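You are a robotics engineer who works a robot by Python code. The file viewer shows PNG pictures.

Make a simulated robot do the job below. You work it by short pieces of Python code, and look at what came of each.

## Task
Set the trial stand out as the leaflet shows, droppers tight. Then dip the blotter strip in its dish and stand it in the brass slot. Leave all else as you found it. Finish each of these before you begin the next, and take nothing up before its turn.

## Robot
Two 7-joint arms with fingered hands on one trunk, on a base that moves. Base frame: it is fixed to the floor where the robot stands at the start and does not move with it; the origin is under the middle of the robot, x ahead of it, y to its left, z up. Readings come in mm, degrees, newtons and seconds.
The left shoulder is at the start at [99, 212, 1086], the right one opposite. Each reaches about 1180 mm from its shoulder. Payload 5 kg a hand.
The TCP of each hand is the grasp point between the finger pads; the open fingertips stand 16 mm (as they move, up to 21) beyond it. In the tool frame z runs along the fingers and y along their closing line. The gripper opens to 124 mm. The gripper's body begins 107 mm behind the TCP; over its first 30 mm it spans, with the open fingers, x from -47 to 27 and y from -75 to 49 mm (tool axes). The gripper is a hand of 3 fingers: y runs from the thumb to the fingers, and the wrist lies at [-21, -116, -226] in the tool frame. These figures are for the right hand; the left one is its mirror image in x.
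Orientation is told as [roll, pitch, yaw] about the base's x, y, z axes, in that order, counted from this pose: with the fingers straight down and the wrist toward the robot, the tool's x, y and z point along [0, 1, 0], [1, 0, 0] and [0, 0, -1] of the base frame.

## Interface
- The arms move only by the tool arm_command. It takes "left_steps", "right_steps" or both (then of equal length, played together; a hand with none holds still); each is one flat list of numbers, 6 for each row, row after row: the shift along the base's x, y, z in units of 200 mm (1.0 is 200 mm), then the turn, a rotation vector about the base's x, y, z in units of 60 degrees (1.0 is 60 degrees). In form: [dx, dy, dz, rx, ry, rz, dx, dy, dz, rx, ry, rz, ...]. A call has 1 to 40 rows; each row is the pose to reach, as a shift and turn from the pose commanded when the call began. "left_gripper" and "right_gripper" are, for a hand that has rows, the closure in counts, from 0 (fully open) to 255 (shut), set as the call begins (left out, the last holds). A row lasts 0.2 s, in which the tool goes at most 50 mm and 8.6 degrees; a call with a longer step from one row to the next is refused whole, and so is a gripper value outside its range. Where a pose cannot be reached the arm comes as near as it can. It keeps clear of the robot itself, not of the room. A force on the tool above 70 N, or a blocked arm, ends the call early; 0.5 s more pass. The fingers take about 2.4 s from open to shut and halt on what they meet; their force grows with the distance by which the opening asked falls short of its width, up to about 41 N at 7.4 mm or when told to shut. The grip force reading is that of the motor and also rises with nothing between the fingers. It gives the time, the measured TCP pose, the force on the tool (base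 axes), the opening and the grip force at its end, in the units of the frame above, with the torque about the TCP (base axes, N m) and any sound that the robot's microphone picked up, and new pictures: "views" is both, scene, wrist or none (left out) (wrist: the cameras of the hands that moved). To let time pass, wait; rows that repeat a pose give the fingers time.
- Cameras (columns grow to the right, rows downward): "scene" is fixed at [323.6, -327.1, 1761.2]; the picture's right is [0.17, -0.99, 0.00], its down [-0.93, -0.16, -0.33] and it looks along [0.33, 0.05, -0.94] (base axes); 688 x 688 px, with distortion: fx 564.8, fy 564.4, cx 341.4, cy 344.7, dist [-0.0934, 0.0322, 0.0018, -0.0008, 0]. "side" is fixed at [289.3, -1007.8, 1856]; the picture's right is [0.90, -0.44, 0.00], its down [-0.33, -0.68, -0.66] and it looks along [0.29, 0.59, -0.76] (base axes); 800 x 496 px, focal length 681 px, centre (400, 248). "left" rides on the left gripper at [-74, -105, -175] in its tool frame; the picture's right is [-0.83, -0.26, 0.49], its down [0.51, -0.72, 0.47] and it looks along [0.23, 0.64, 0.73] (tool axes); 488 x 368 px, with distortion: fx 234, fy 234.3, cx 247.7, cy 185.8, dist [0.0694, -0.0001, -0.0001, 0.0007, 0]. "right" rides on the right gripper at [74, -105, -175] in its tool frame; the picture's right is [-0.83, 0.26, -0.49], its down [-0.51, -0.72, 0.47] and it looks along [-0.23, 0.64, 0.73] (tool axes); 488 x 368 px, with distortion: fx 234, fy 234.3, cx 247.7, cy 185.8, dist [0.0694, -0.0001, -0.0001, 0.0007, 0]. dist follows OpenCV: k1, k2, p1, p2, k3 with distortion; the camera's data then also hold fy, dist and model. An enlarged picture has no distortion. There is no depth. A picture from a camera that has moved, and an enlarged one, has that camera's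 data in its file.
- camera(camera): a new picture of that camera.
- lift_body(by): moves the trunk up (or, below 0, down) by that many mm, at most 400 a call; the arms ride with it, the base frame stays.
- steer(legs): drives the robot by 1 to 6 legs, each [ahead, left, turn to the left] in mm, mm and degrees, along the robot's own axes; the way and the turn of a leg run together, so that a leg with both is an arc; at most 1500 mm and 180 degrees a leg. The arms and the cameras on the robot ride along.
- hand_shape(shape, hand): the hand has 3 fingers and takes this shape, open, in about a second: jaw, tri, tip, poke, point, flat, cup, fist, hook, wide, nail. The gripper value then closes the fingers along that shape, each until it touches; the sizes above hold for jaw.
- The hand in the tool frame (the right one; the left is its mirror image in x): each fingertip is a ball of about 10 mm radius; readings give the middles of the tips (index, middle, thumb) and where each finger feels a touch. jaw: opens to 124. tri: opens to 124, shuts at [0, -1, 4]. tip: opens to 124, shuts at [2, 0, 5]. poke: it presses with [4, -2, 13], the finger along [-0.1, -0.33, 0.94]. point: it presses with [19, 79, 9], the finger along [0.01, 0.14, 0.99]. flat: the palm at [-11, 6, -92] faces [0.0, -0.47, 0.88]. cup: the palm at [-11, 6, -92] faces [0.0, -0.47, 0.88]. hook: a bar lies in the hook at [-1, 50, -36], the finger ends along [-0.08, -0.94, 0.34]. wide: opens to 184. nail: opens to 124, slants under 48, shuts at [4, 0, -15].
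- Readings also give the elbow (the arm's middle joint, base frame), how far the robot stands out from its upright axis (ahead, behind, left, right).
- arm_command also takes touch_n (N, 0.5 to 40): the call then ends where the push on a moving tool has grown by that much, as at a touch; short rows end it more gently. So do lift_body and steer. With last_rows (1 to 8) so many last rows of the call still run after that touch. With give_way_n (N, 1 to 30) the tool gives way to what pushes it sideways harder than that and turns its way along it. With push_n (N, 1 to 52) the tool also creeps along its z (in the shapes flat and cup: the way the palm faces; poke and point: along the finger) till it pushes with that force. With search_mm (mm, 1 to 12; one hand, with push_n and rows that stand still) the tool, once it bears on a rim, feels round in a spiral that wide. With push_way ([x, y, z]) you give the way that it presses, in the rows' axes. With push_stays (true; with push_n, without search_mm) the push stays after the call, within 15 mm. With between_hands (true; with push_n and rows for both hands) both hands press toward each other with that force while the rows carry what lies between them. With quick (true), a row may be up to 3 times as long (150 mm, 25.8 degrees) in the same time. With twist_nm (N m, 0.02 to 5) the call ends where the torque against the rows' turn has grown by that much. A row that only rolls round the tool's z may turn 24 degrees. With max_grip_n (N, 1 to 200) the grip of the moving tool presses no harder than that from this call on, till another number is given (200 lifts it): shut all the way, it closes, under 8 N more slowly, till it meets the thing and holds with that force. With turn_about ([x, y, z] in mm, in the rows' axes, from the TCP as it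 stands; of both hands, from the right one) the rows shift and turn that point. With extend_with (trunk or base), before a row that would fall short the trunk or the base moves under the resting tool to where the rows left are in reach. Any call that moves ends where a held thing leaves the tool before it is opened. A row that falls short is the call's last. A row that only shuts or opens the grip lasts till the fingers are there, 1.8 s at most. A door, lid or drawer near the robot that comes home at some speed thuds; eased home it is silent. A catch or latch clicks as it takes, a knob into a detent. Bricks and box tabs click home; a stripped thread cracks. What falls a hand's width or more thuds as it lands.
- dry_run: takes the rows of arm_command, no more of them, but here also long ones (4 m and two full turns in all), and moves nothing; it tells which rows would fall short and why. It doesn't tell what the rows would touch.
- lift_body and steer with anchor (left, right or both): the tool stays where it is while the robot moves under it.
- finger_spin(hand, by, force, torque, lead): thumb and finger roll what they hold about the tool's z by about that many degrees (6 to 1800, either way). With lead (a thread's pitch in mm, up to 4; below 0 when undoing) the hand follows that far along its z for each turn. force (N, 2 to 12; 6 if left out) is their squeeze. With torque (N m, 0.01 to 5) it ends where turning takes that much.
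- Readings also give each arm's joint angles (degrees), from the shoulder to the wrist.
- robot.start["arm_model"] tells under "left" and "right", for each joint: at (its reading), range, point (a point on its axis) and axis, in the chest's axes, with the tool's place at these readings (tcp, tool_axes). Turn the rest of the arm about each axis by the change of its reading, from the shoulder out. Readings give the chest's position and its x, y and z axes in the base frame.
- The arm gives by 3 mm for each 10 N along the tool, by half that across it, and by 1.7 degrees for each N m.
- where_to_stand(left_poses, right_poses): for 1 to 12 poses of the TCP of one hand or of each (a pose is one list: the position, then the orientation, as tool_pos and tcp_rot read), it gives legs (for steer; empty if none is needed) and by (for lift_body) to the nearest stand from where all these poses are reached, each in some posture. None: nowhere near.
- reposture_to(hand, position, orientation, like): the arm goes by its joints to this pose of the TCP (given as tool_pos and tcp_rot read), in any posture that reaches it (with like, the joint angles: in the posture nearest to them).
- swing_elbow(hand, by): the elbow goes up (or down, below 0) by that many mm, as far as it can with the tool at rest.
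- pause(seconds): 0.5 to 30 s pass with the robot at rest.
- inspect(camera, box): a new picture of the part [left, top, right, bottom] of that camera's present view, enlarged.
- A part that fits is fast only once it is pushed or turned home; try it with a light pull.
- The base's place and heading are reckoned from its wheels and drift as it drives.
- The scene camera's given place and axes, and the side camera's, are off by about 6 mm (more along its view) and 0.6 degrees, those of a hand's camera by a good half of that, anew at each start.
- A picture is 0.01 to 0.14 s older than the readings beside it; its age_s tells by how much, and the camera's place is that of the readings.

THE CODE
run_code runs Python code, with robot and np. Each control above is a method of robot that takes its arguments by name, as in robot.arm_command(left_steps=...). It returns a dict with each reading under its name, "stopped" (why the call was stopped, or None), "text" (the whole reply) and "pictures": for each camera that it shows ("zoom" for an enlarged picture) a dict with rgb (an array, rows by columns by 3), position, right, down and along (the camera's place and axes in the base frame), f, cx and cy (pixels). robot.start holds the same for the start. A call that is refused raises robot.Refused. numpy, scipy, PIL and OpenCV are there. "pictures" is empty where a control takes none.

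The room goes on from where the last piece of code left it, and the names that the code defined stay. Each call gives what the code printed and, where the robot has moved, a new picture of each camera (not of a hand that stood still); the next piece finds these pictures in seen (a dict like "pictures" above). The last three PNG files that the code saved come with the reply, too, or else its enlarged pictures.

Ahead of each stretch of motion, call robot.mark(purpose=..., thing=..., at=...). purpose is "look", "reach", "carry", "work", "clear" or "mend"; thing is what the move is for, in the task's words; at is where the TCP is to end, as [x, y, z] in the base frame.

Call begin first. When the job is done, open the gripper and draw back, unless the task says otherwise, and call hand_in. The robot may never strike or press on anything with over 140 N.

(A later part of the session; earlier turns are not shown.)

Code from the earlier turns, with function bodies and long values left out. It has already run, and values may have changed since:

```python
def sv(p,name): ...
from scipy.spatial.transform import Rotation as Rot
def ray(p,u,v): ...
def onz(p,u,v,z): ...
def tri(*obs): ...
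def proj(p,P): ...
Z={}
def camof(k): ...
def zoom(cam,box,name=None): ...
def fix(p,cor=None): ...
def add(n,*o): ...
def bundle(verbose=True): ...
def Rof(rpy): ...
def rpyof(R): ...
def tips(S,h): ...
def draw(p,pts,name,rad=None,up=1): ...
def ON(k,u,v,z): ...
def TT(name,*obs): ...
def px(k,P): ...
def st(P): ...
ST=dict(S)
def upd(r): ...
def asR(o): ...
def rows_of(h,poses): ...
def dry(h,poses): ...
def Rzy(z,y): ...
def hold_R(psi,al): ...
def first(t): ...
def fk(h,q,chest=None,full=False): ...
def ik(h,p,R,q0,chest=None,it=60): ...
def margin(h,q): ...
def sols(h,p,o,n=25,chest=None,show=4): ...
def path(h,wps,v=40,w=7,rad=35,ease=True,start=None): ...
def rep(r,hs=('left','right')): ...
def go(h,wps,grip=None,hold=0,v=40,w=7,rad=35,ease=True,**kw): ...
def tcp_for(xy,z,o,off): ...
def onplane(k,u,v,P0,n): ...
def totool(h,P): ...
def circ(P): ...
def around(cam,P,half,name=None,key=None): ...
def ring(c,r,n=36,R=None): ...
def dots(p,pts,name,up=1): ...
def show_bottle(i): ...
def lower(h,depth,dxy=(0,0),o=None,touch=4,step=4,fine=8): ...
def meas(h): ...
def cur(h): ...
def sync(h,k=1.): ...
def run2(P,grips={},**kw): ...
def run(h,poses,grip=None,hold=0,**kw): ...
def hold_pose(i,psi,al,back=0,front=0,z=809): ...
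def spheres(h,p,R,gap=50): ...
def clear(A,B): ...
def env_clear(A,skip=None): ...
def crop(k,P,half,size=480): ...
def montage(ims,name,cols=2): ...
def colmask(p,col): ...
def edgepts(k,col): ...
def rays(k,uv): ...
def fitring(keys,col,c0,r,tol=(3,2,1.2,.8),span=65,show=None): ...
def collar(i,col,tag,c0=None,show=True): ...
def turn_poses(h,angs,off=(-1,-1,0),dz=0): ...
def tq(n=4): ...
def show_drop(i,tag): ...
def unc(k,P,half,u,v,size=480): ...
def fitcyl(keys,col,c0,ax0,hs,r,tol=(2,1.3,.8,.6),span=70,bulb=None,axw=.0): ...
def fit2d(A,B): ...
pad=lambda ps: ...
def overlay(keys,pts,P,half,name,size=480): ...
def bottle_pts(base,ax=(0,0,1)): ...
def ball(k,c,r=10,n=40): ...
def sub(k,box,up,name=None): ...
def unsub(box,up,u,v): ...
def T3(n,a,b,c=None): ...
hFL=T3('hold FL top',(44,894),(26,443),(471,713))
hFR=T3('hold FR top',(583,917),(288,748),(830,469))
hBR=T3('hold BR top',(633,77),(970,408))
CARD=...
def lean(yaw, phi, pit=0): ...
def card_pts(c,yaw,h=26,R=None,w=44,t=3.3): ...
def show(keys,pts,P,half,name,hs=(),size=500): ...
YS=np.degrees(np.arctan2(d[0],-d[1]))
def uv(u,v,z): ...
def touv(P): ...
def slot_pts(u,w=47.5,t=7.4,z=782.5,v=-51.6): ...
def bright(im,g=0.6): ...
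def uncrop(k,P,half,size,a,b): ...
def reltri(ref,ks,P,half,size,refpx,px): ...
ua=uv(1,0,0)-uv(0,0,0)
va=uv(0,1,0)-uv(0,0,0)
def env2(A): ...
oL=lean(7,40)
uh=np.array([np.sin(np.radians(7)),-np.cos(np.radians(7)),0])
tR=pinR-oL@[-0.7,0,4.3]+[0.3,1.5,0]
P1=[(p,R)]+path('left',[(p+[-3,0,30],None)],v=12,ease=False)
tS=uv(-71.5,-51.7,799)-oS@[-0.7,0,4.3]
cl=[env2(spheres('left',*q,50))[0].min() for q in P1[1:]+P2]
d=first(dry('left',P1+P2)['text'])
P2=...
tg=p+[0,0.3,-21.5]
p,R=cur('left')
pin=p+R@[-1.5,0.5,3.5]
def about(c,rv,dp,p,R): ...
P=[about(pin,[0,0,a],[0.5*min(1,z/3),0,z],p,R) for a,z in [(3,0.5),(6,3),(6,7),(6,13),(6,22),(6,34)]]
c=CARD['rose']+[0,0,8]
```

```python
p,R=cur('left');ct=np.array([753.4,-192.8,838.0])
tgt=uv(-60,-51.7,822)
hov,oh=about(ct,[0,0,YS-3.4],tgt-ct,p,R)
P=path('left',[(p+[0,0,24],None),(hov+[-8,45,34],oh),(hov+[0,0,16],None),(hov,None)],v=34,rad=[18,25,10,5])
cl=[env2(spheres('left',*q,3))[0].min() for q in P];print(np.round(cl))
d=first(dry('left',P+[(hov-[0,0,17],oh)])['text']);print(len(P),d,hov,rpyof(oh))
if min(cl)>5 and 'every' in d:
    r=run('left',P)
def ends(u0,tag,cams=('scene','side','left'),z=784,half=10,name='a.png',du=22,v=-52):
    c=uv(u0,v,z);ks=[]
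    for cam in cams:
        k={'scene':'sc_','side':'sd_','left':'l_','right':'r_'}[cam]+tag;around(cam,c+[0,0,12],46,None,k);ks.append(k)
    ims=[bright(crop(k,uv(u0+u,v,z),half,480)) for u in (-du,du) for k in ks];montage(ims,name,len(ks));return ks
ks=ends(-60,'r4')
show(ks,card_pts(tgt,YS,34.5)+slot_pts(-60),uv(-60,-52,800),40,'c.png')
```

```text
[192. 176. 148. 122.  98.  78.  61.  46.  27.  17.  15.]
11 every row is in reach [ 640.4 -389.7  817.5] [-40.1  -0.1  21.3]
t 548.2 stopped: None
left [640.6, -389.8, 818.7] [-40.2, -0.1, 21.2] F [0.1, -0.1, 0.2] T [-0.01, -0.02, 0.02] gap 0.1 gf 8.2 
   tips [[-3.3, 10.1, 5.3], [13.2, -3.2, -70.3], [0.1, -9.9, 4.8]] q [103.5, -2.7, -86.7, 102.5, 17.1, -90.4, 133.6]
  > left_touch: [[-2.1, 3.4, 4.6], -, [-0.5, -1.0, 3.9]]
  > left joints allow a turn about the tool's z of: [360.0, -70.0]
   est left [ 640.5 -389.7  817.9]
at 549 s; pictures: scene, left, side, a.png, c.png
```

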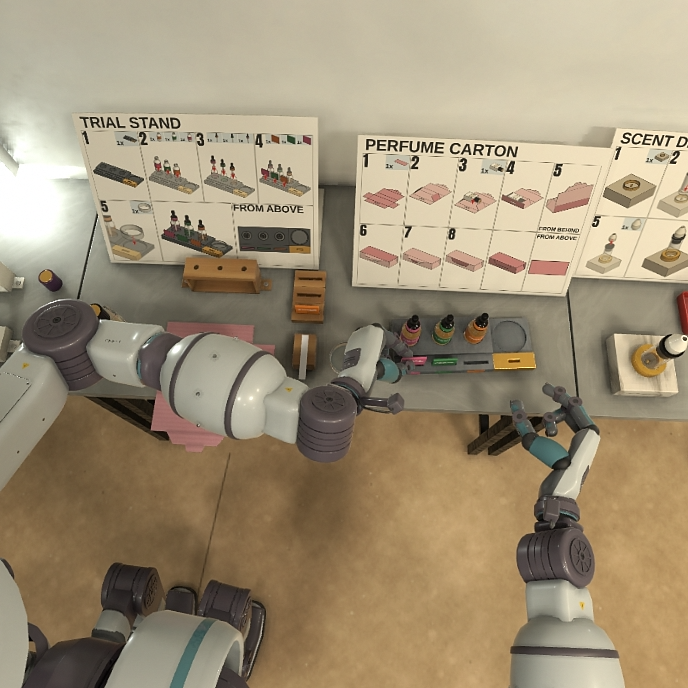

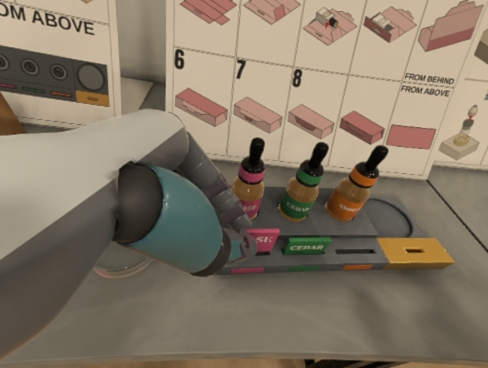

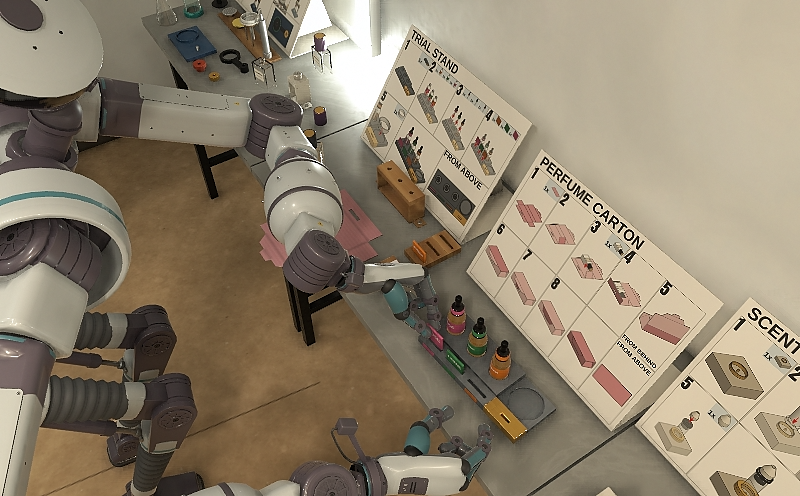

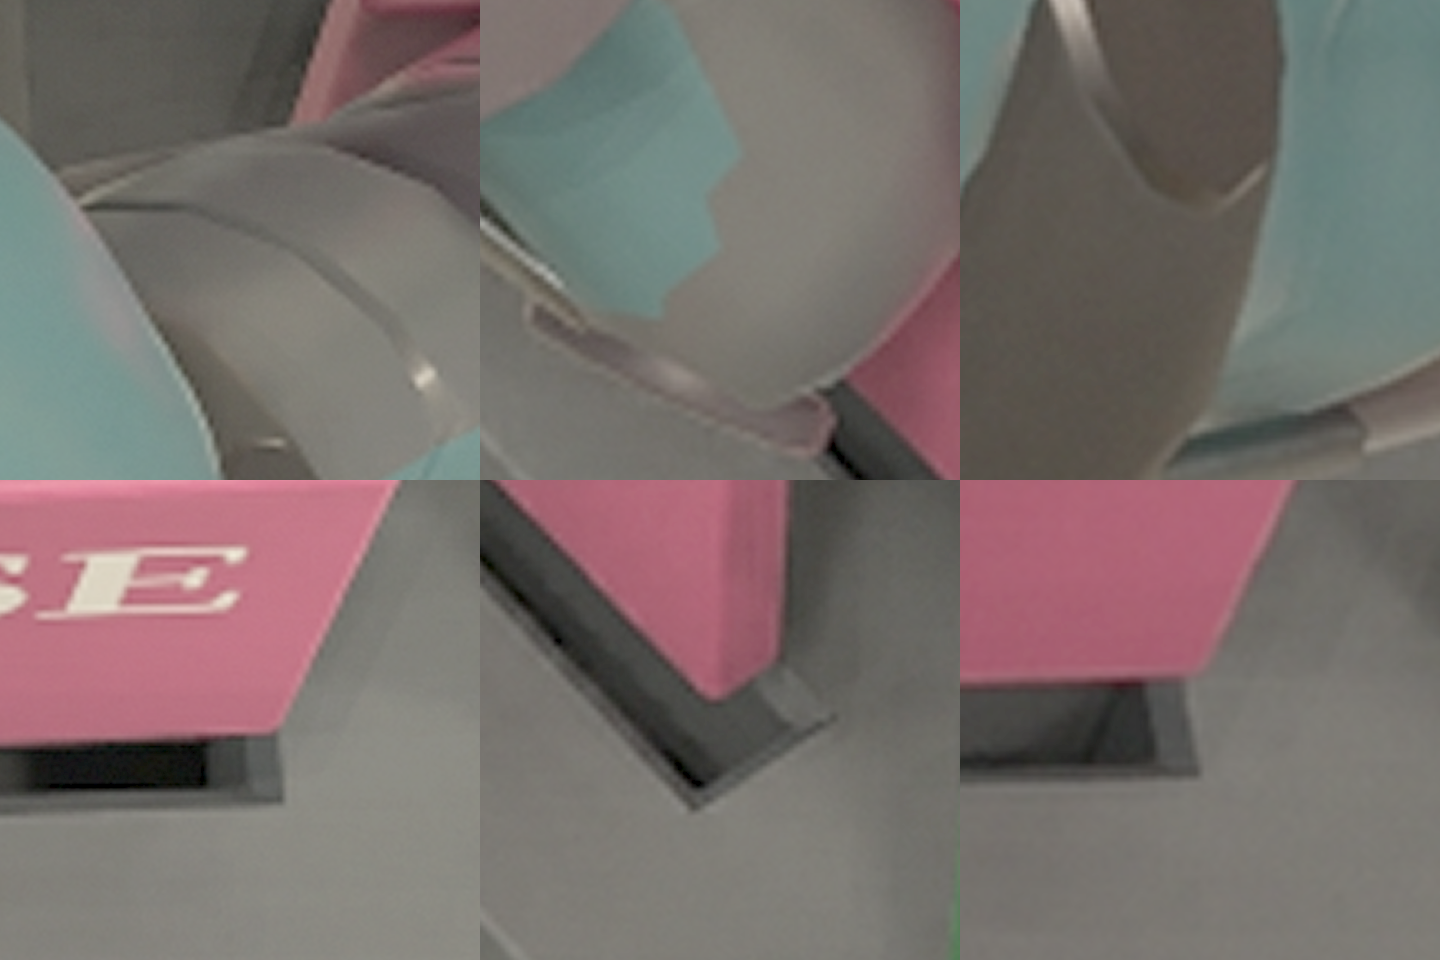

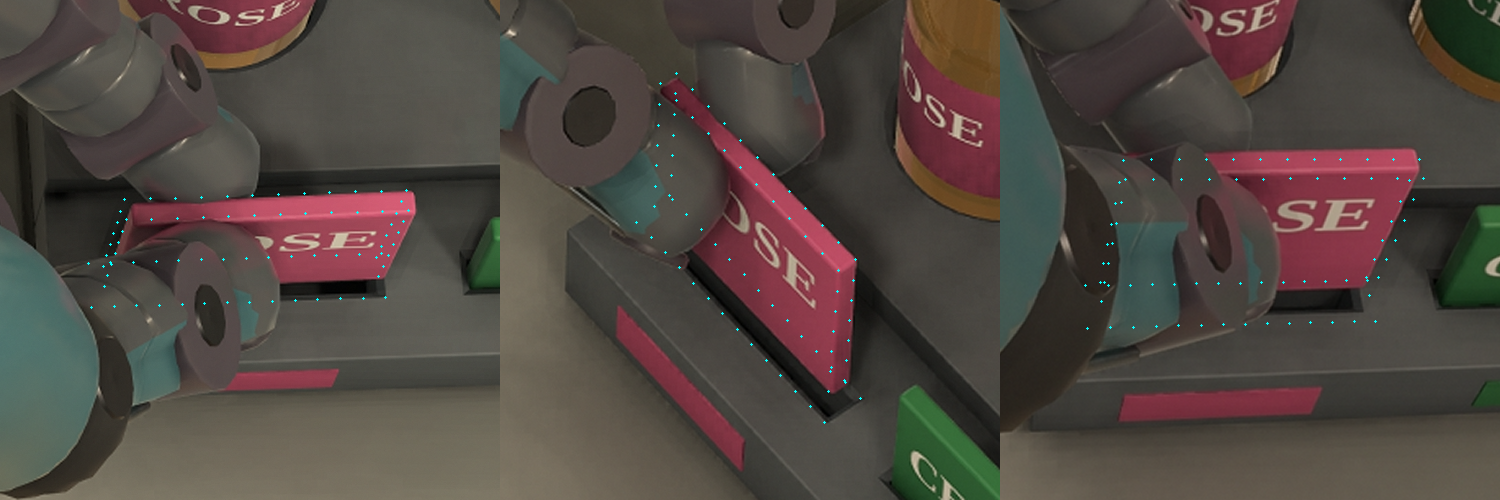

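```python
print(reltri(uv(-60+23.75,-55.3,782.5),ks,uv(-38,-52,784),10,480,[(285,323),(216,330),(240,296)],[(278,253),(236,222),(247,196)]))
def abstri(ks,P,half,size,px):
    X,e=tri(*[(fix(Z[k]),*uncrop(k,P,half,size,*a)) for k,a in zip(ks,px)]);return touv(X).round(2),e
print('slot',abstri(ks[:2],uv(-38,-52,784),10,480,[(285,323),(216,330)]))
for n,a,b in [('FL',(131,224),(161,88)),('FR',(415,209),(339,272)),('BR',(412,192),(357,260)),('BL',(132,206),(177,77))]:
    print(n,abstri(ks[:2],uv(-60,-52,800),40,500,[a,b]))
```

```text
(array([-37.1, -54. , 788.2]), array([0.1, 0.1, 0.1]))
slot (array([-36.2, -54.9, 782.3]), array([0.1, 0.1]))
FL (array([-81.3, -54. , 822.1]), array([0.1, 0.1]))
FR (array([-37.2, -53.8, 823.1]), array([0.2, 0.2]))
BR (array([-37.3, -50.5, 823. ]), array([0.2, 0.2]))
BL (array([-81. , -51.1, 822.9]), array([0.2, 0.2]))
at 549 s; pictures: none, as the robot has not moved
```

```python
p,R=cur('left')
r=run('left',[(p-ua*0.9+va*1.0+[0,0,-2],R),(p-ua*0.9+va*1.0+[0,0,-4],R)])
ks=ends(-60,'r5',name='tmp.png')
import os;os.remove('tmp.png')
montage([bright(crop(k,uv(-38,-52,784),10,480)) for k in ks],'a.png',3)
```

```text
t 554.0 stopped: None
left [640.0, -387.8, 813.5] [-40.2, -0.2, 21.2] F [-0.3, 0.9, 0.4] T [0.0, 0.02, -0.01] gap 0.1 gf 7.7 
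   tips [[-3.3, 10.1, 5.3], [13.2, -3.2, -70.3], [0.1, -9.9, 4.8]] q [103.2, -2.5, -86.9, 102.4, 16.8, -90.0, 133.6]
  > left_touch: [[-2.0, 3.2, 4.9], -, [-0.8, -1.6, 4.2]]
  > left joints allow a turn about the tool's z of: [360.0, -70.0]
   est left [ 640.9 -388.4  813.8]
at 555 s; pictures: scene, left, side, a.png
```

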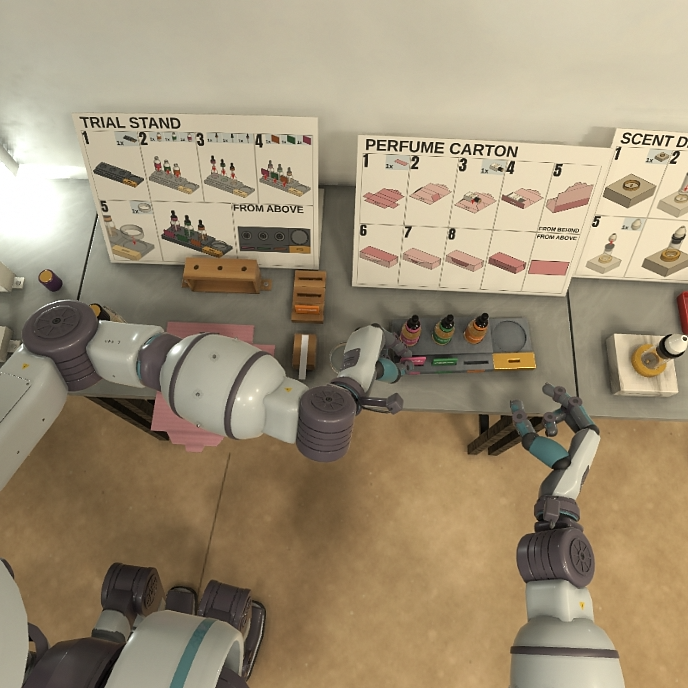

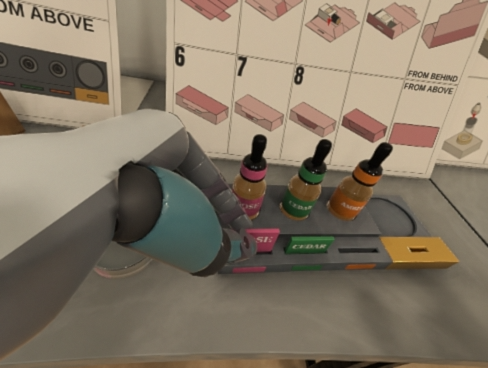

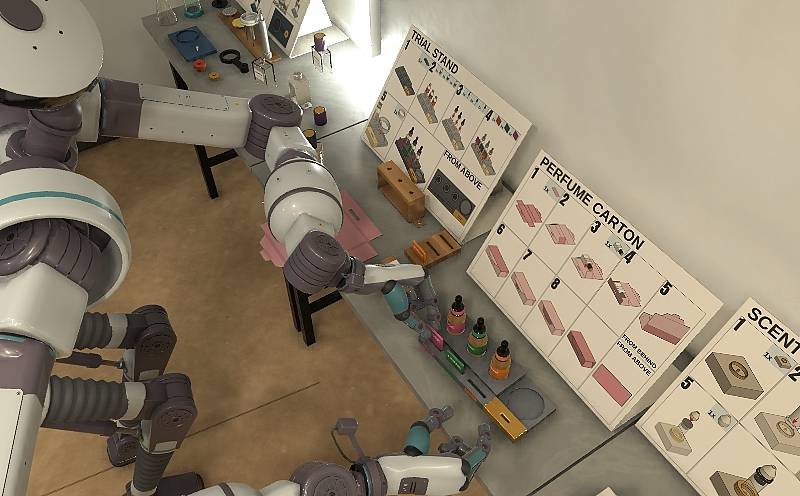

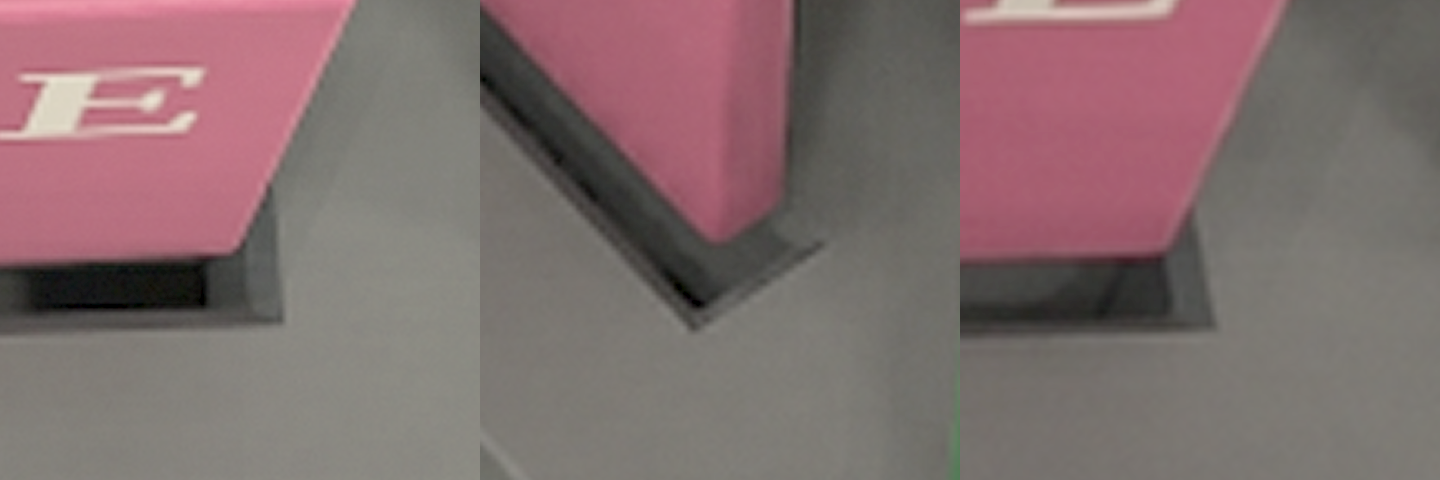

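```python
X,e=reltri(uv(-60+23.75,-55.3,782.5),ks,uv(-38,-52,784),10,480,[(285,323),(216,331),(257,328)],[(236,253),(240,244),(208,252)]);print(X,e)
du,dv=-38.1-X[0],-53.4-X[1];print(du,dv)
if abs(du)<1.2 and abs(dv)<1.2:
    p,R=cur('left')
    P=[(p+ua*du*.6+va*dv*.6+[0,0,-d],R) for d in np.arange(1,X[2]-770.5+.1,1.5)]
    r=run('left',P,touch_n=3)
    c=uv(-60,-51.5,795)
    for cam,k in [('side','sd_r6'),('scene','sc_r6'),('left','l_r6')]: around(cam,c,55,None,k)
    show(['sc_r6','sd_r6','l_r6'],card_pts(uv(-60,-51.7,805),YS,22)+slot_pts(-60),c,40,'c.png')
```

```text
[-38.2 -52.6 784. ] [0.1 0.1 0.1]
0.0899999999999963 -0.769999999999996
t 561.2 stopped: None
left [641.7, -388.5, 800.9] [-40.2, -0.1, 21.2] F [0.6, 1.1, 0.4] T [0.02, -0.05, 0.01] gap 0.1 gf 8.3 
   tips [[-3.5, 9.1, 5.0], [13.2, -3.2, -70.3], [0.2, -10.0, 2.2]] q [102.6, -2.3, -87.9, 102.0, 16.0, -89.2, 134.4]
  > left_touch: [[-1.7, 3.1, 5.2], -, [-2.1, -1.2, 3.8]]
  > left joints allow a turn about the tool's z of: [360.0, -70.0]
   est left [ 640.8 -388.5  800.8]
at 562 s; pictures: scene, left, side, c.png
```

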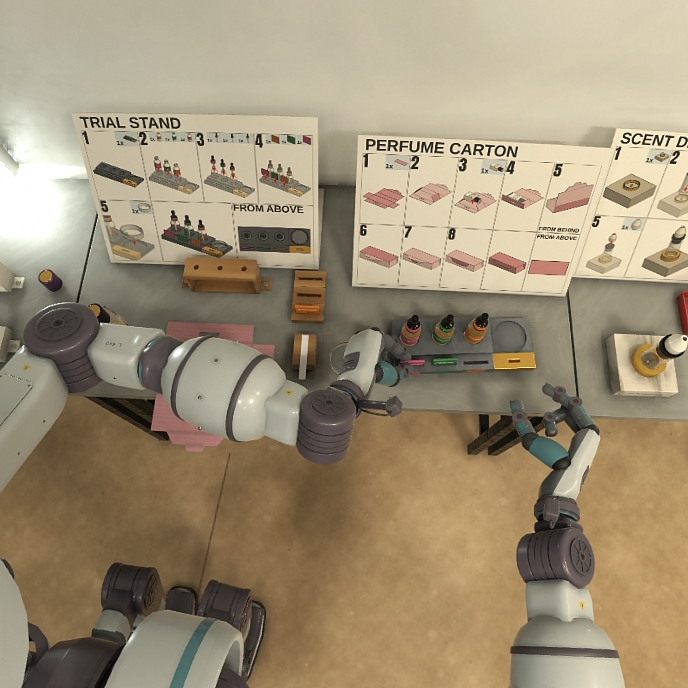

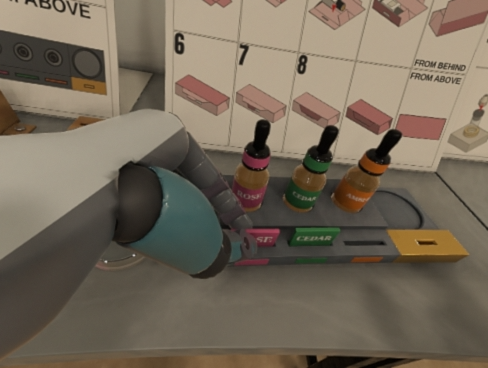

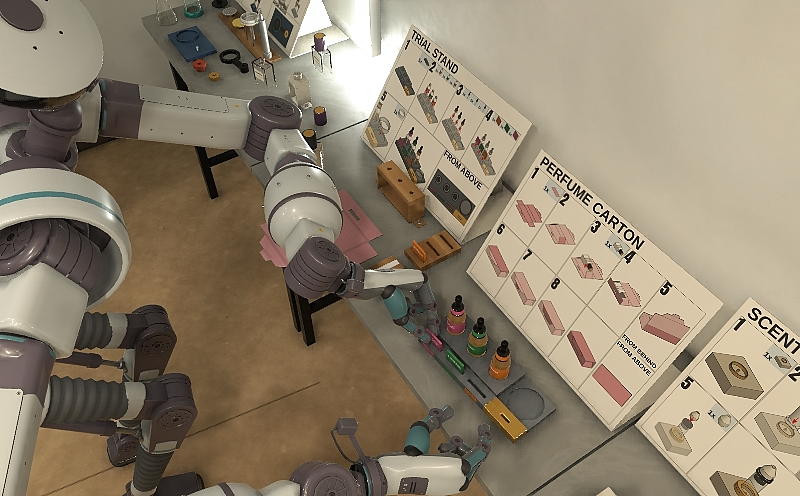

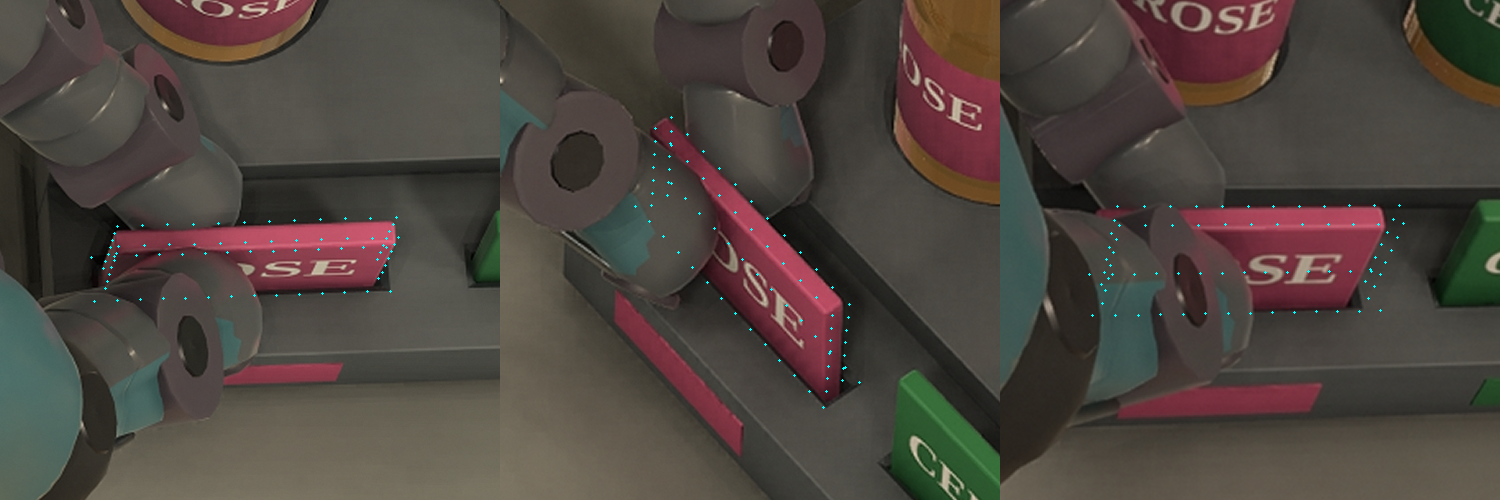

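```python
print(robot.start['left_tool_pos'],robot.start['left_tcp_rot'],robot.start['right_tool_pos'],robot.start['right_tcp_rot'])
oA=lean(-1,-40)
pinA=CARD['amber']+uh*11+[0,0,-6.5];tA=pinA-oA@[0.7,0,4.3]+[0,1.5,-1]
p,R=cur('left')
P1=[(p,R)]+path('left',[(p-ua*6+[0,0,28],None)],v=12,ease=False)
PL=path('left',[(p+[-25,40,70],None),([450,180,930],lean(0,15))],v=44,w=7,rad=[40,5],start=P1[-1])
PR=path('right',[([590,-480,900],lean(-25,-55)),([640,-290,890],lean(-5,-42)),(tA+[0,0,55],oA),(tA+[0,0,22],None)],v=36,w=7,rad=[60,50,20,5])
print(len(PL),len(PR),first(dry('left',P1+PL)['text']),first(dry('right',PR)['text']))
print([env2(spheres('right',*q,30))[0].min() for q in PR])
print([env2(spheres('left',*q,12))[0].min() for q in P1+PL[:4]])
n=max(len(PL),len(PR));print([round(clear(spheres('left',*PL[min(i,len(PL)-1)],12),spheres('right',*PR[min(i,len(PR)-1)],30))) for i in range(n)])
o3=lean(3,-40);t3=uv(71,-51.7,799)-o3@[0.7,0,4.3]
T=path('right',[(tA,oA),(tA+[0,0,60],None),([620,-420,865],o3),(t3+[0,0,50],o3),(t3,None)],v=90,w=25,ease=False,start=PR[-1])
print(len(T),dry('right',PR+T)['text'][:500]);print(env2(spheres('right',t3,o3,12)),env2(spheres('right',tA,oA,12)))
```

```text
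[636.0, -44.8, 990.1] [0.1, 0.1, 0.1] [496.0, -637.7, 988.3] [0.1, 0.0, 0.1]
16 16 left hand would fall short: row 13, 14, 15, 16, 17, 18, 19, 20 (row 13: joint 4 at its end (1 is at the shoulder); short by 20.0 mm and 1.0 degrees; the last pose is in reach with the trunk moved by 250.0 mm; with extend_with the robot looks for a place from which the rows are in reach) every row is in reach
[np.float64(129.5), np.float64(115.6), np.float64(102.2), np.float64(94.1), np.float64(86.6), np.float64(72.0), np.float64(59.7), np.float64(38.4), np.float64(33.1), np.float64(34.1), np.float64(49.6), np.float64(57.8), np.float64(67.8), np.float64(73.2), np.float64(63.0), np.float64(55.4)]
[np.float64(12.2), np.float64(13.6), np.float64(15.2), np.float64(17.3), np.float64(30.3), np.float64(56.5), np.float64(95.2), np.float64(135.6)]
[180, 179, 193, 210, 224, 234, 245, 258, 271, 284, 304, 331, 365, 399, 422, 434]
6 every row is in reach
right fingertips at the last pose, as now bent (base frame): [[703.0, -531.0, 799.0], [671.0, -582.0, 838.0], [641.0, -536.0, 799.0]]
(array([112.8,  56.5,   9.7]), np.float64(788.8)) (array([ 42.6,  89.5, 137. ]), np.float64(785.3))
at 567 s; pictures: scene, side
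```

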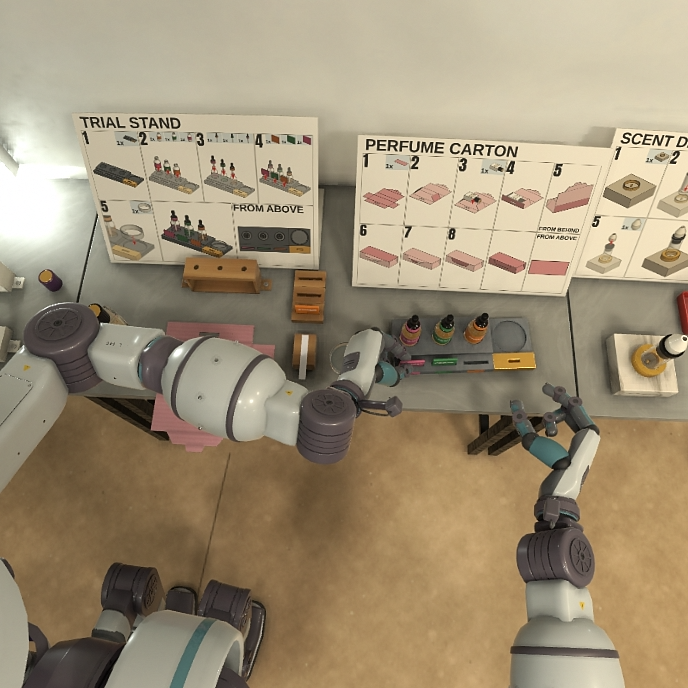

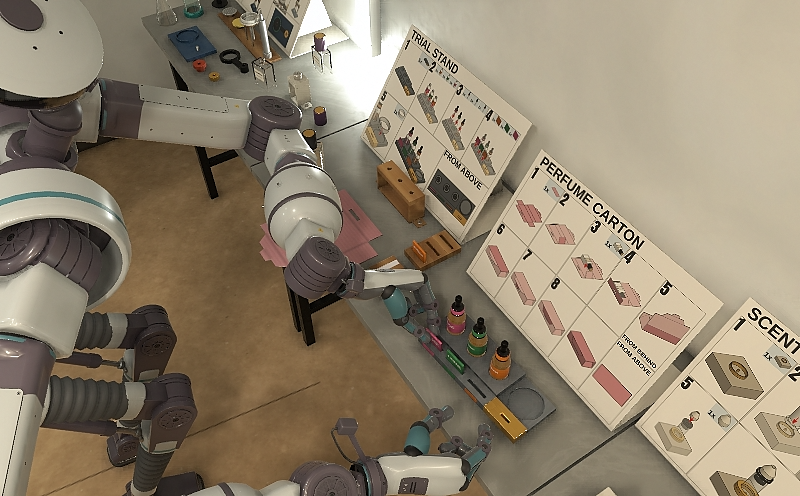

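```python
wl=[(p+[-20,45,80],None),([635,-10,990],lean(0,15))]
PL=path('left',wl,v=38,w=7,rad=[40,5],start=P1[-1])
d=first(dry('left',P1+PL)['text']);n=max(len(PL),len(PR));cl=[round(clear(spheres('left',*PL[min(i,len(PL)-1)],12),spheres('right',*PR[min(i,len(PR)-1)],30))) for i in range(n)]
print(len(PL),d,cl)
if 'every' in d and min(cl)>60:
    robot.mark(purpose='clear',thing='ROSE card',at=[float(x) for x in P1[-1][0]])
    r=run('left',P1,grip=228)
    robot.mark(purpose='reach',thing='AMBER card',at=[float(x) for x in tA])
    r=run2({'left':path('left',wl,v=38,w=7,rad=[40,5]),'right':PR},{'left':None,'right':227})
    c=CARD['amber']+[0,-10,5]
    for cam,k in [('side','sd_a1'),('scene','sc_a1'),('right','r_a1'),('left','l_a1')]: around(cam,c,55,None,k)
    show(['sc_a1','sd_a1','r_a1','l_a1'],card_pts(CARD['amber'],7),c,42,'c.png',['right'])
    print(tips(ST,'right'))
```

```text
13 every row is in reach [179, 175, 180, 191, 200, 204, 208, 213, 219, 226, 235, 239, 235, 225, 221, 221]
t 573.3 stopped: None
left [639.0, -381.6, 828.7] [-40.1, -0.2, 21.3] F [-0.4, 0.9, 0.1] T [0.01, 0.02, -0.02] gap 11.2 gf 0.2 
   tips [[-1.5, 15.7, 5.8], [13.1, -4.6, -57.2], [0.8, -17.0, 4.2]] q [104.1, -1.9, -86.0, 103.9, 17.9, -91.1, 133.4]
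  > left joints allow a turn about the tool's z of: [360.0, -60.0]
   est left [ 639.4 -382.3  828.8]
t 580.1 stopped: None
left [635.7, -9.1, 988.8] [-15.2, -0.2, 0.2] F [-0.7, -0.1, 0.6] T [0.02, -0.02, -0.01] gap 11.2 gf 0.1 
   tips [[-1.5, 15.7, 5.8], [13.1, -4.6, -57.2], [0.8, -17.0, 4.2]] q [119.1, 39.6, -68.4, 129.6, 60.2, -91.3, 89.4]
right [721.2, -209.9, 821.0] [40.2, 0.0, -1.1] F [0.3, -0.1, -0.4] T [-0.02, 0.03, 0.03] gap 13.7 gf 0.0 
   tips [[1.8, 15.6, 6.0], [-13.1, -3.3, -55.3], [0.8, -17.2, 3.6]] q [56.0, 48.6, -14.7, 116.9, 64.0, -62.9, 47.6]
  > left joints allow a turn about the tool's z of: [250.0, -90.0]
  > right joints allow a turn about the tool's z of: [130.0, -210.0]
   est left [635.2  -9.7 989.6]
   est right [ 720.1 -210.   820.5]
[[ 736.9 -205.   817.6]
 [ 717.  -255.5  854.8]
 [ 704.1 -206.6  818.8]]
at 581 s; pictures: scene, right, left, side, c.png
```

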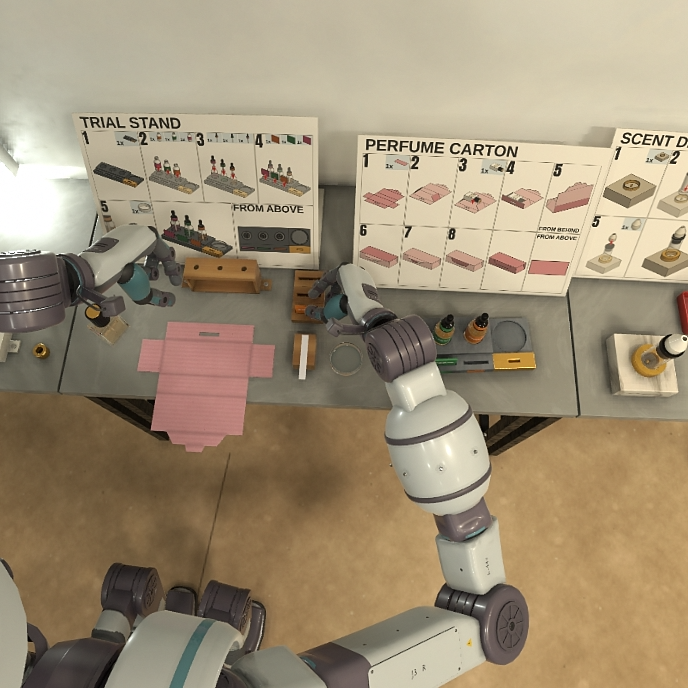

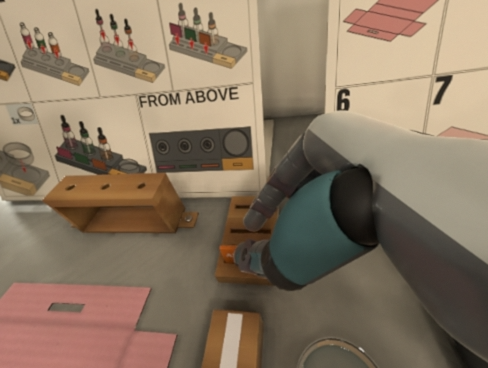

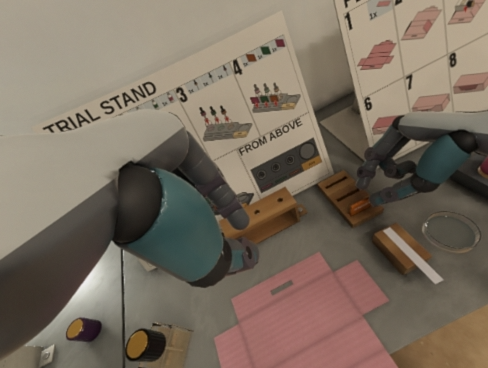

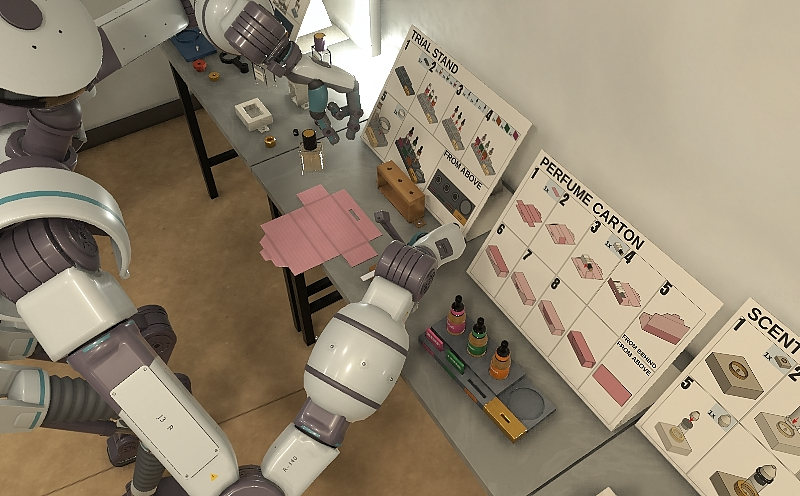

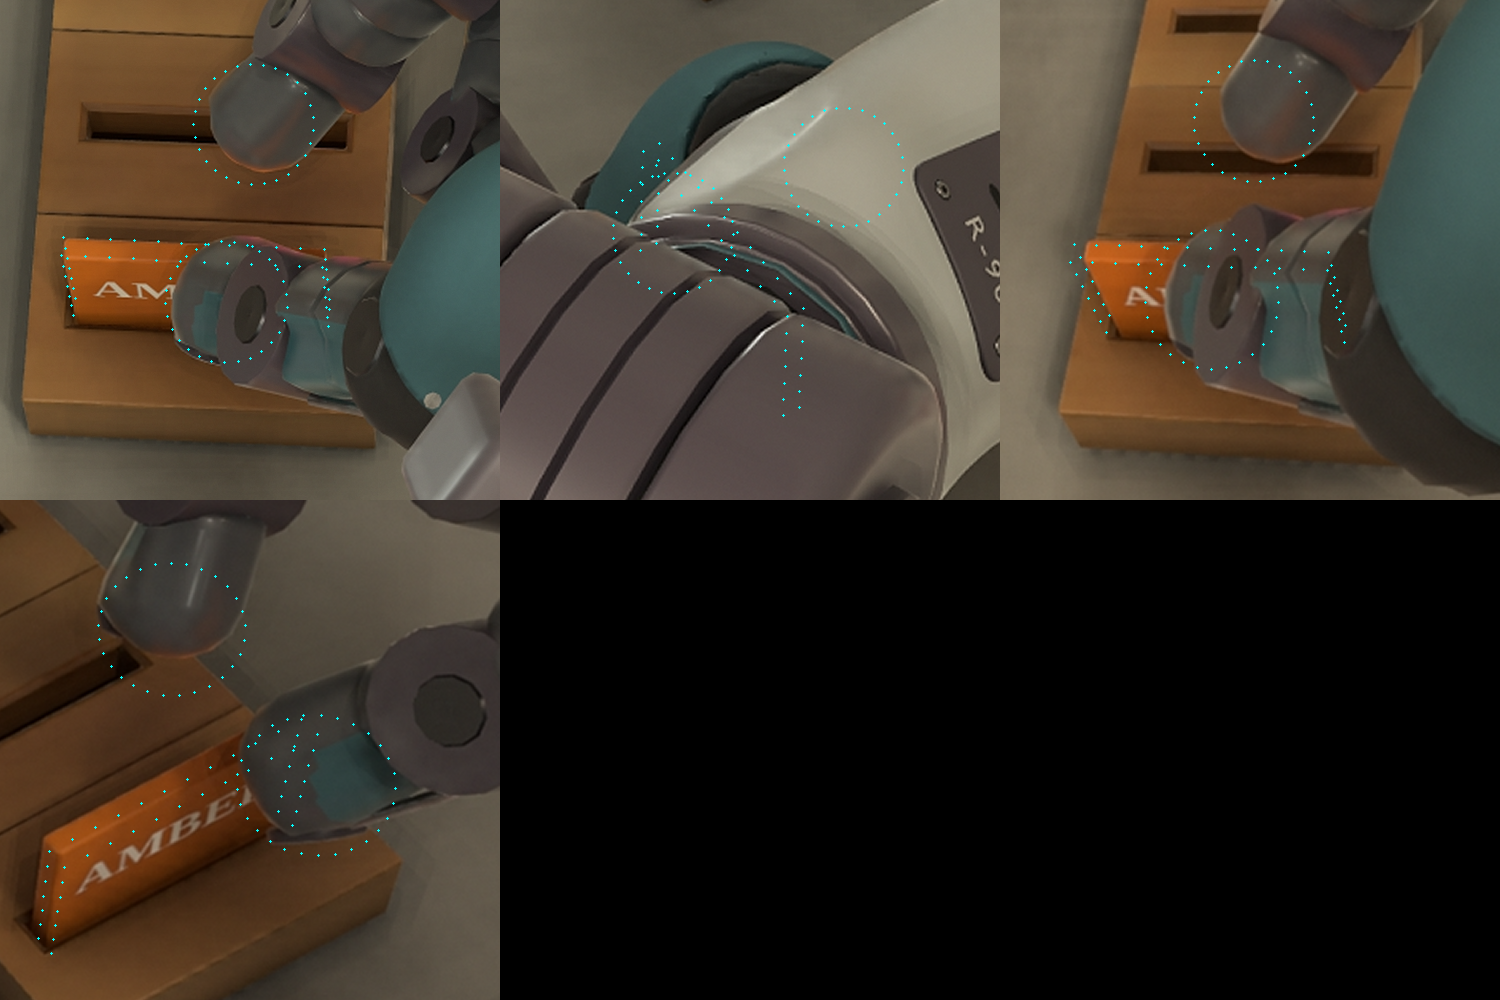

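```python
p,R=cur('right');tg=p+[-0.8,-0.5,-23.5]
robot.mark(purpose='reach',thing='AMBER card',at=[float(x) for x in tg])
r=go('right',[(tg,None)],v=8)
r=run('right',[cur('right')],grip=255,hold=1,max_grip_n=8)
c=CARD['amber']+[0,-5,-5]
for cam,k in [('scene','sc_a2'),('right','r_a2'),('left','l_a2')]: around(cam,c,55,None,k)
show(['sc_a2','r_a2','l_a2'],card_pts(CARD['amber'],7),c,40,'c.png')
print(tips(ST,'right'))
```

```text
t 583.0 stopped: None
right [720.5, -210.6, 796.4] [40.2, 0.0, -1.2] F [-0.4, -0.9, 0.2] T [-0.02, -0.06, -0.01] gap 13.7 gf 0.0 
   tips [[1.8, 15.6, 6.0], [-13.1, -3.3, -55.3], [0.8, -17.2, 3.6]] q [53.8, 48.1, -14.9, 116.2, 63.0, -60.8, 46.3]
  > right joints allow a turn about the tool's z of: [130.0, -200.0]
   est right [ 719.7 -210.5  796.8]
t 584.4 stopped: None
right [720.4, -210.6, 796.5] [40.2, 0.0, -1.2] F [-0.5, 0.1, 0.0] T [0.02, 0.02, -0.01] gap 1.9 gf 8.2 
   tips [[3.7, 9.6, 5.4], [-12.8, -4.7, -61.8], [0.2, -9.5, 3.0]] q [53.8, 48.1, -14.9, 116.2, 63.0, -60.8, 46.3]
  > left_mean force: [0.04, -0.25, 0.17]
  > right_mean force: [0.01, -0.03, 0.12]
  > right_touch: [[3.4, 2.6, 4.1], -, [1.1, -1.1, 4.1]]
  > right joints allow a turn about the tool's z of: [130.0, -200.0]
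   est right [ 719.9 -210.5  796.7]
[[ 730.1 -204.5  794.8]
 [ 714.7 -260.2  835.4]
 [ 710.9 -208.3  794.3]]
at 585 s; pictures: scene, right, side, c.png
```

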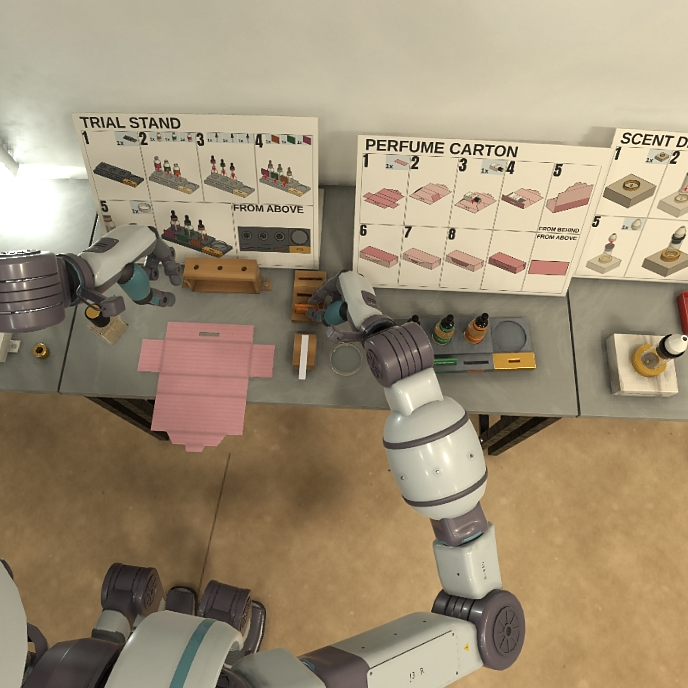

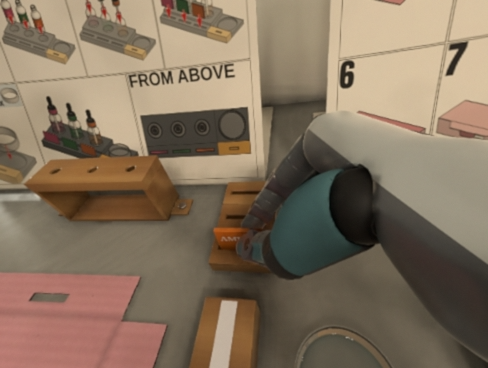

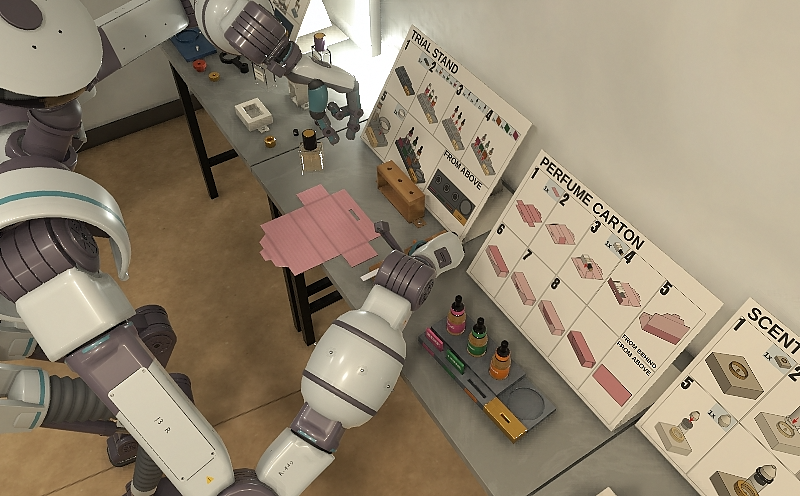

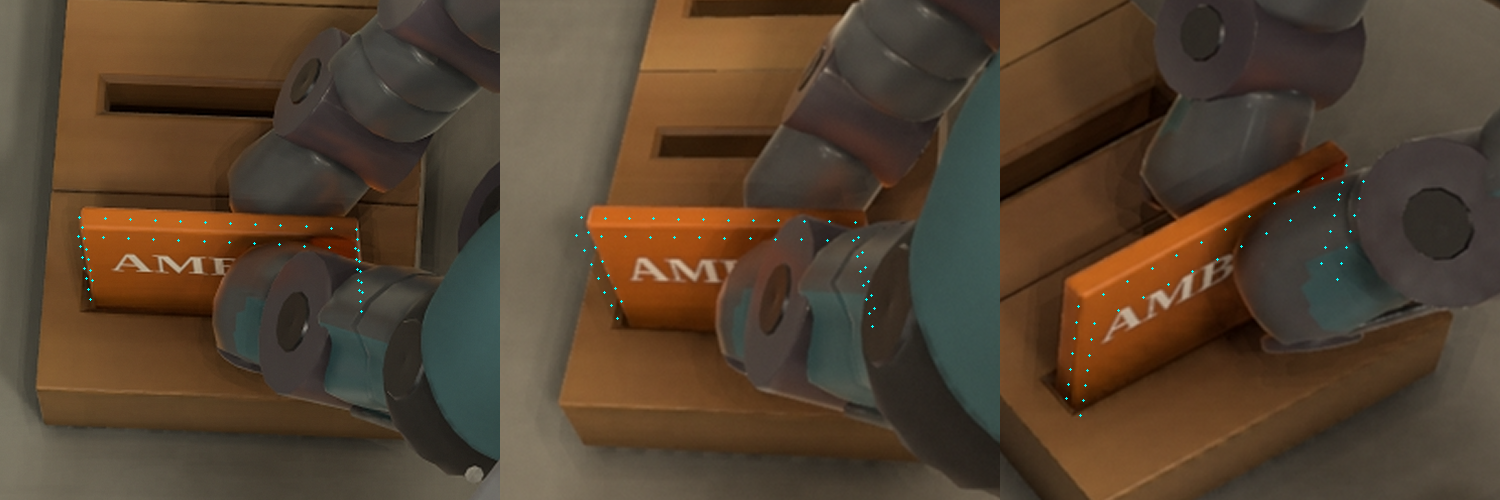

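```python
p,R=cur('right');ct=np.array([720,-197.3,803.4])
tgt=uv(60,-51.7,823)
hov,oh=about(ct,[0,0,YS-8],tgt-ct,p,R)
P=path('right',[(p+[0,0,14],None)],v=6,ease=False)
P+=path('right',[(p+[-8,0,62],None),([610,-330,862],oh),([628,-500,858],None),(hov+[0,0,22],None),(hov,None)],v=36,rad=[22,60,40,14,5],start=P[-1])
cl=[env2(spheres('right',*q,3))[0].min() for q in P];print(np.round(cl))
d=first(dry('right',P+[(hov-[0,0,18],oh)])['text']);print(len(P),d,hov,rpyof(oh))
if min(cl)>8 and 'every' in d:
    robot.mark(purpose='carry',thing='AMBER card',at=[float(x) for x in hov-[0,0,18]])
    r=run('right',P)
    ks=ends(60,'a3',cams=('scene','side','right'))
    show(ks,card_pts(tgt,YS,34.5)+slot_pts(60),uv(60,-52,800),40,'c.png')
```

```text
[44. 46. 49. 58. 73. 65. 49. 34. 28. 19. 23. 30. 30. 34. 25. 18. 15. 13.]
18 every row is in reach [ 670.3 -535.8  816.3] [40.1 -0.   2.7]
t 593.5 stopped: None
right [668.6, -536.9, 818.0] [40.0, -0.1, 2.8] F [0.7, 0.1, 0.4] T [-0.02, -0.05, 0.01] gap 2.3 gf 7.8 
   tips [[3.2, 10.0, 4.6], [-12.5, -2.8, -71.0], [0.2, -9.5, 3.0]] q [36.4, 61.1, 15.0, 92.8, 99.7, -69.6, 4.4]
  > right_touch: [[1.3, 2.8, 4.1], -, [0.9, -0.9, 4.2]]
  > right joints allow a turn about the tool's z of: [200.0, -100.0]
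   est right [ 669.8 -536.1  816.8]
at 594 s; pictures: scene, right, side, a.png, c.png
```

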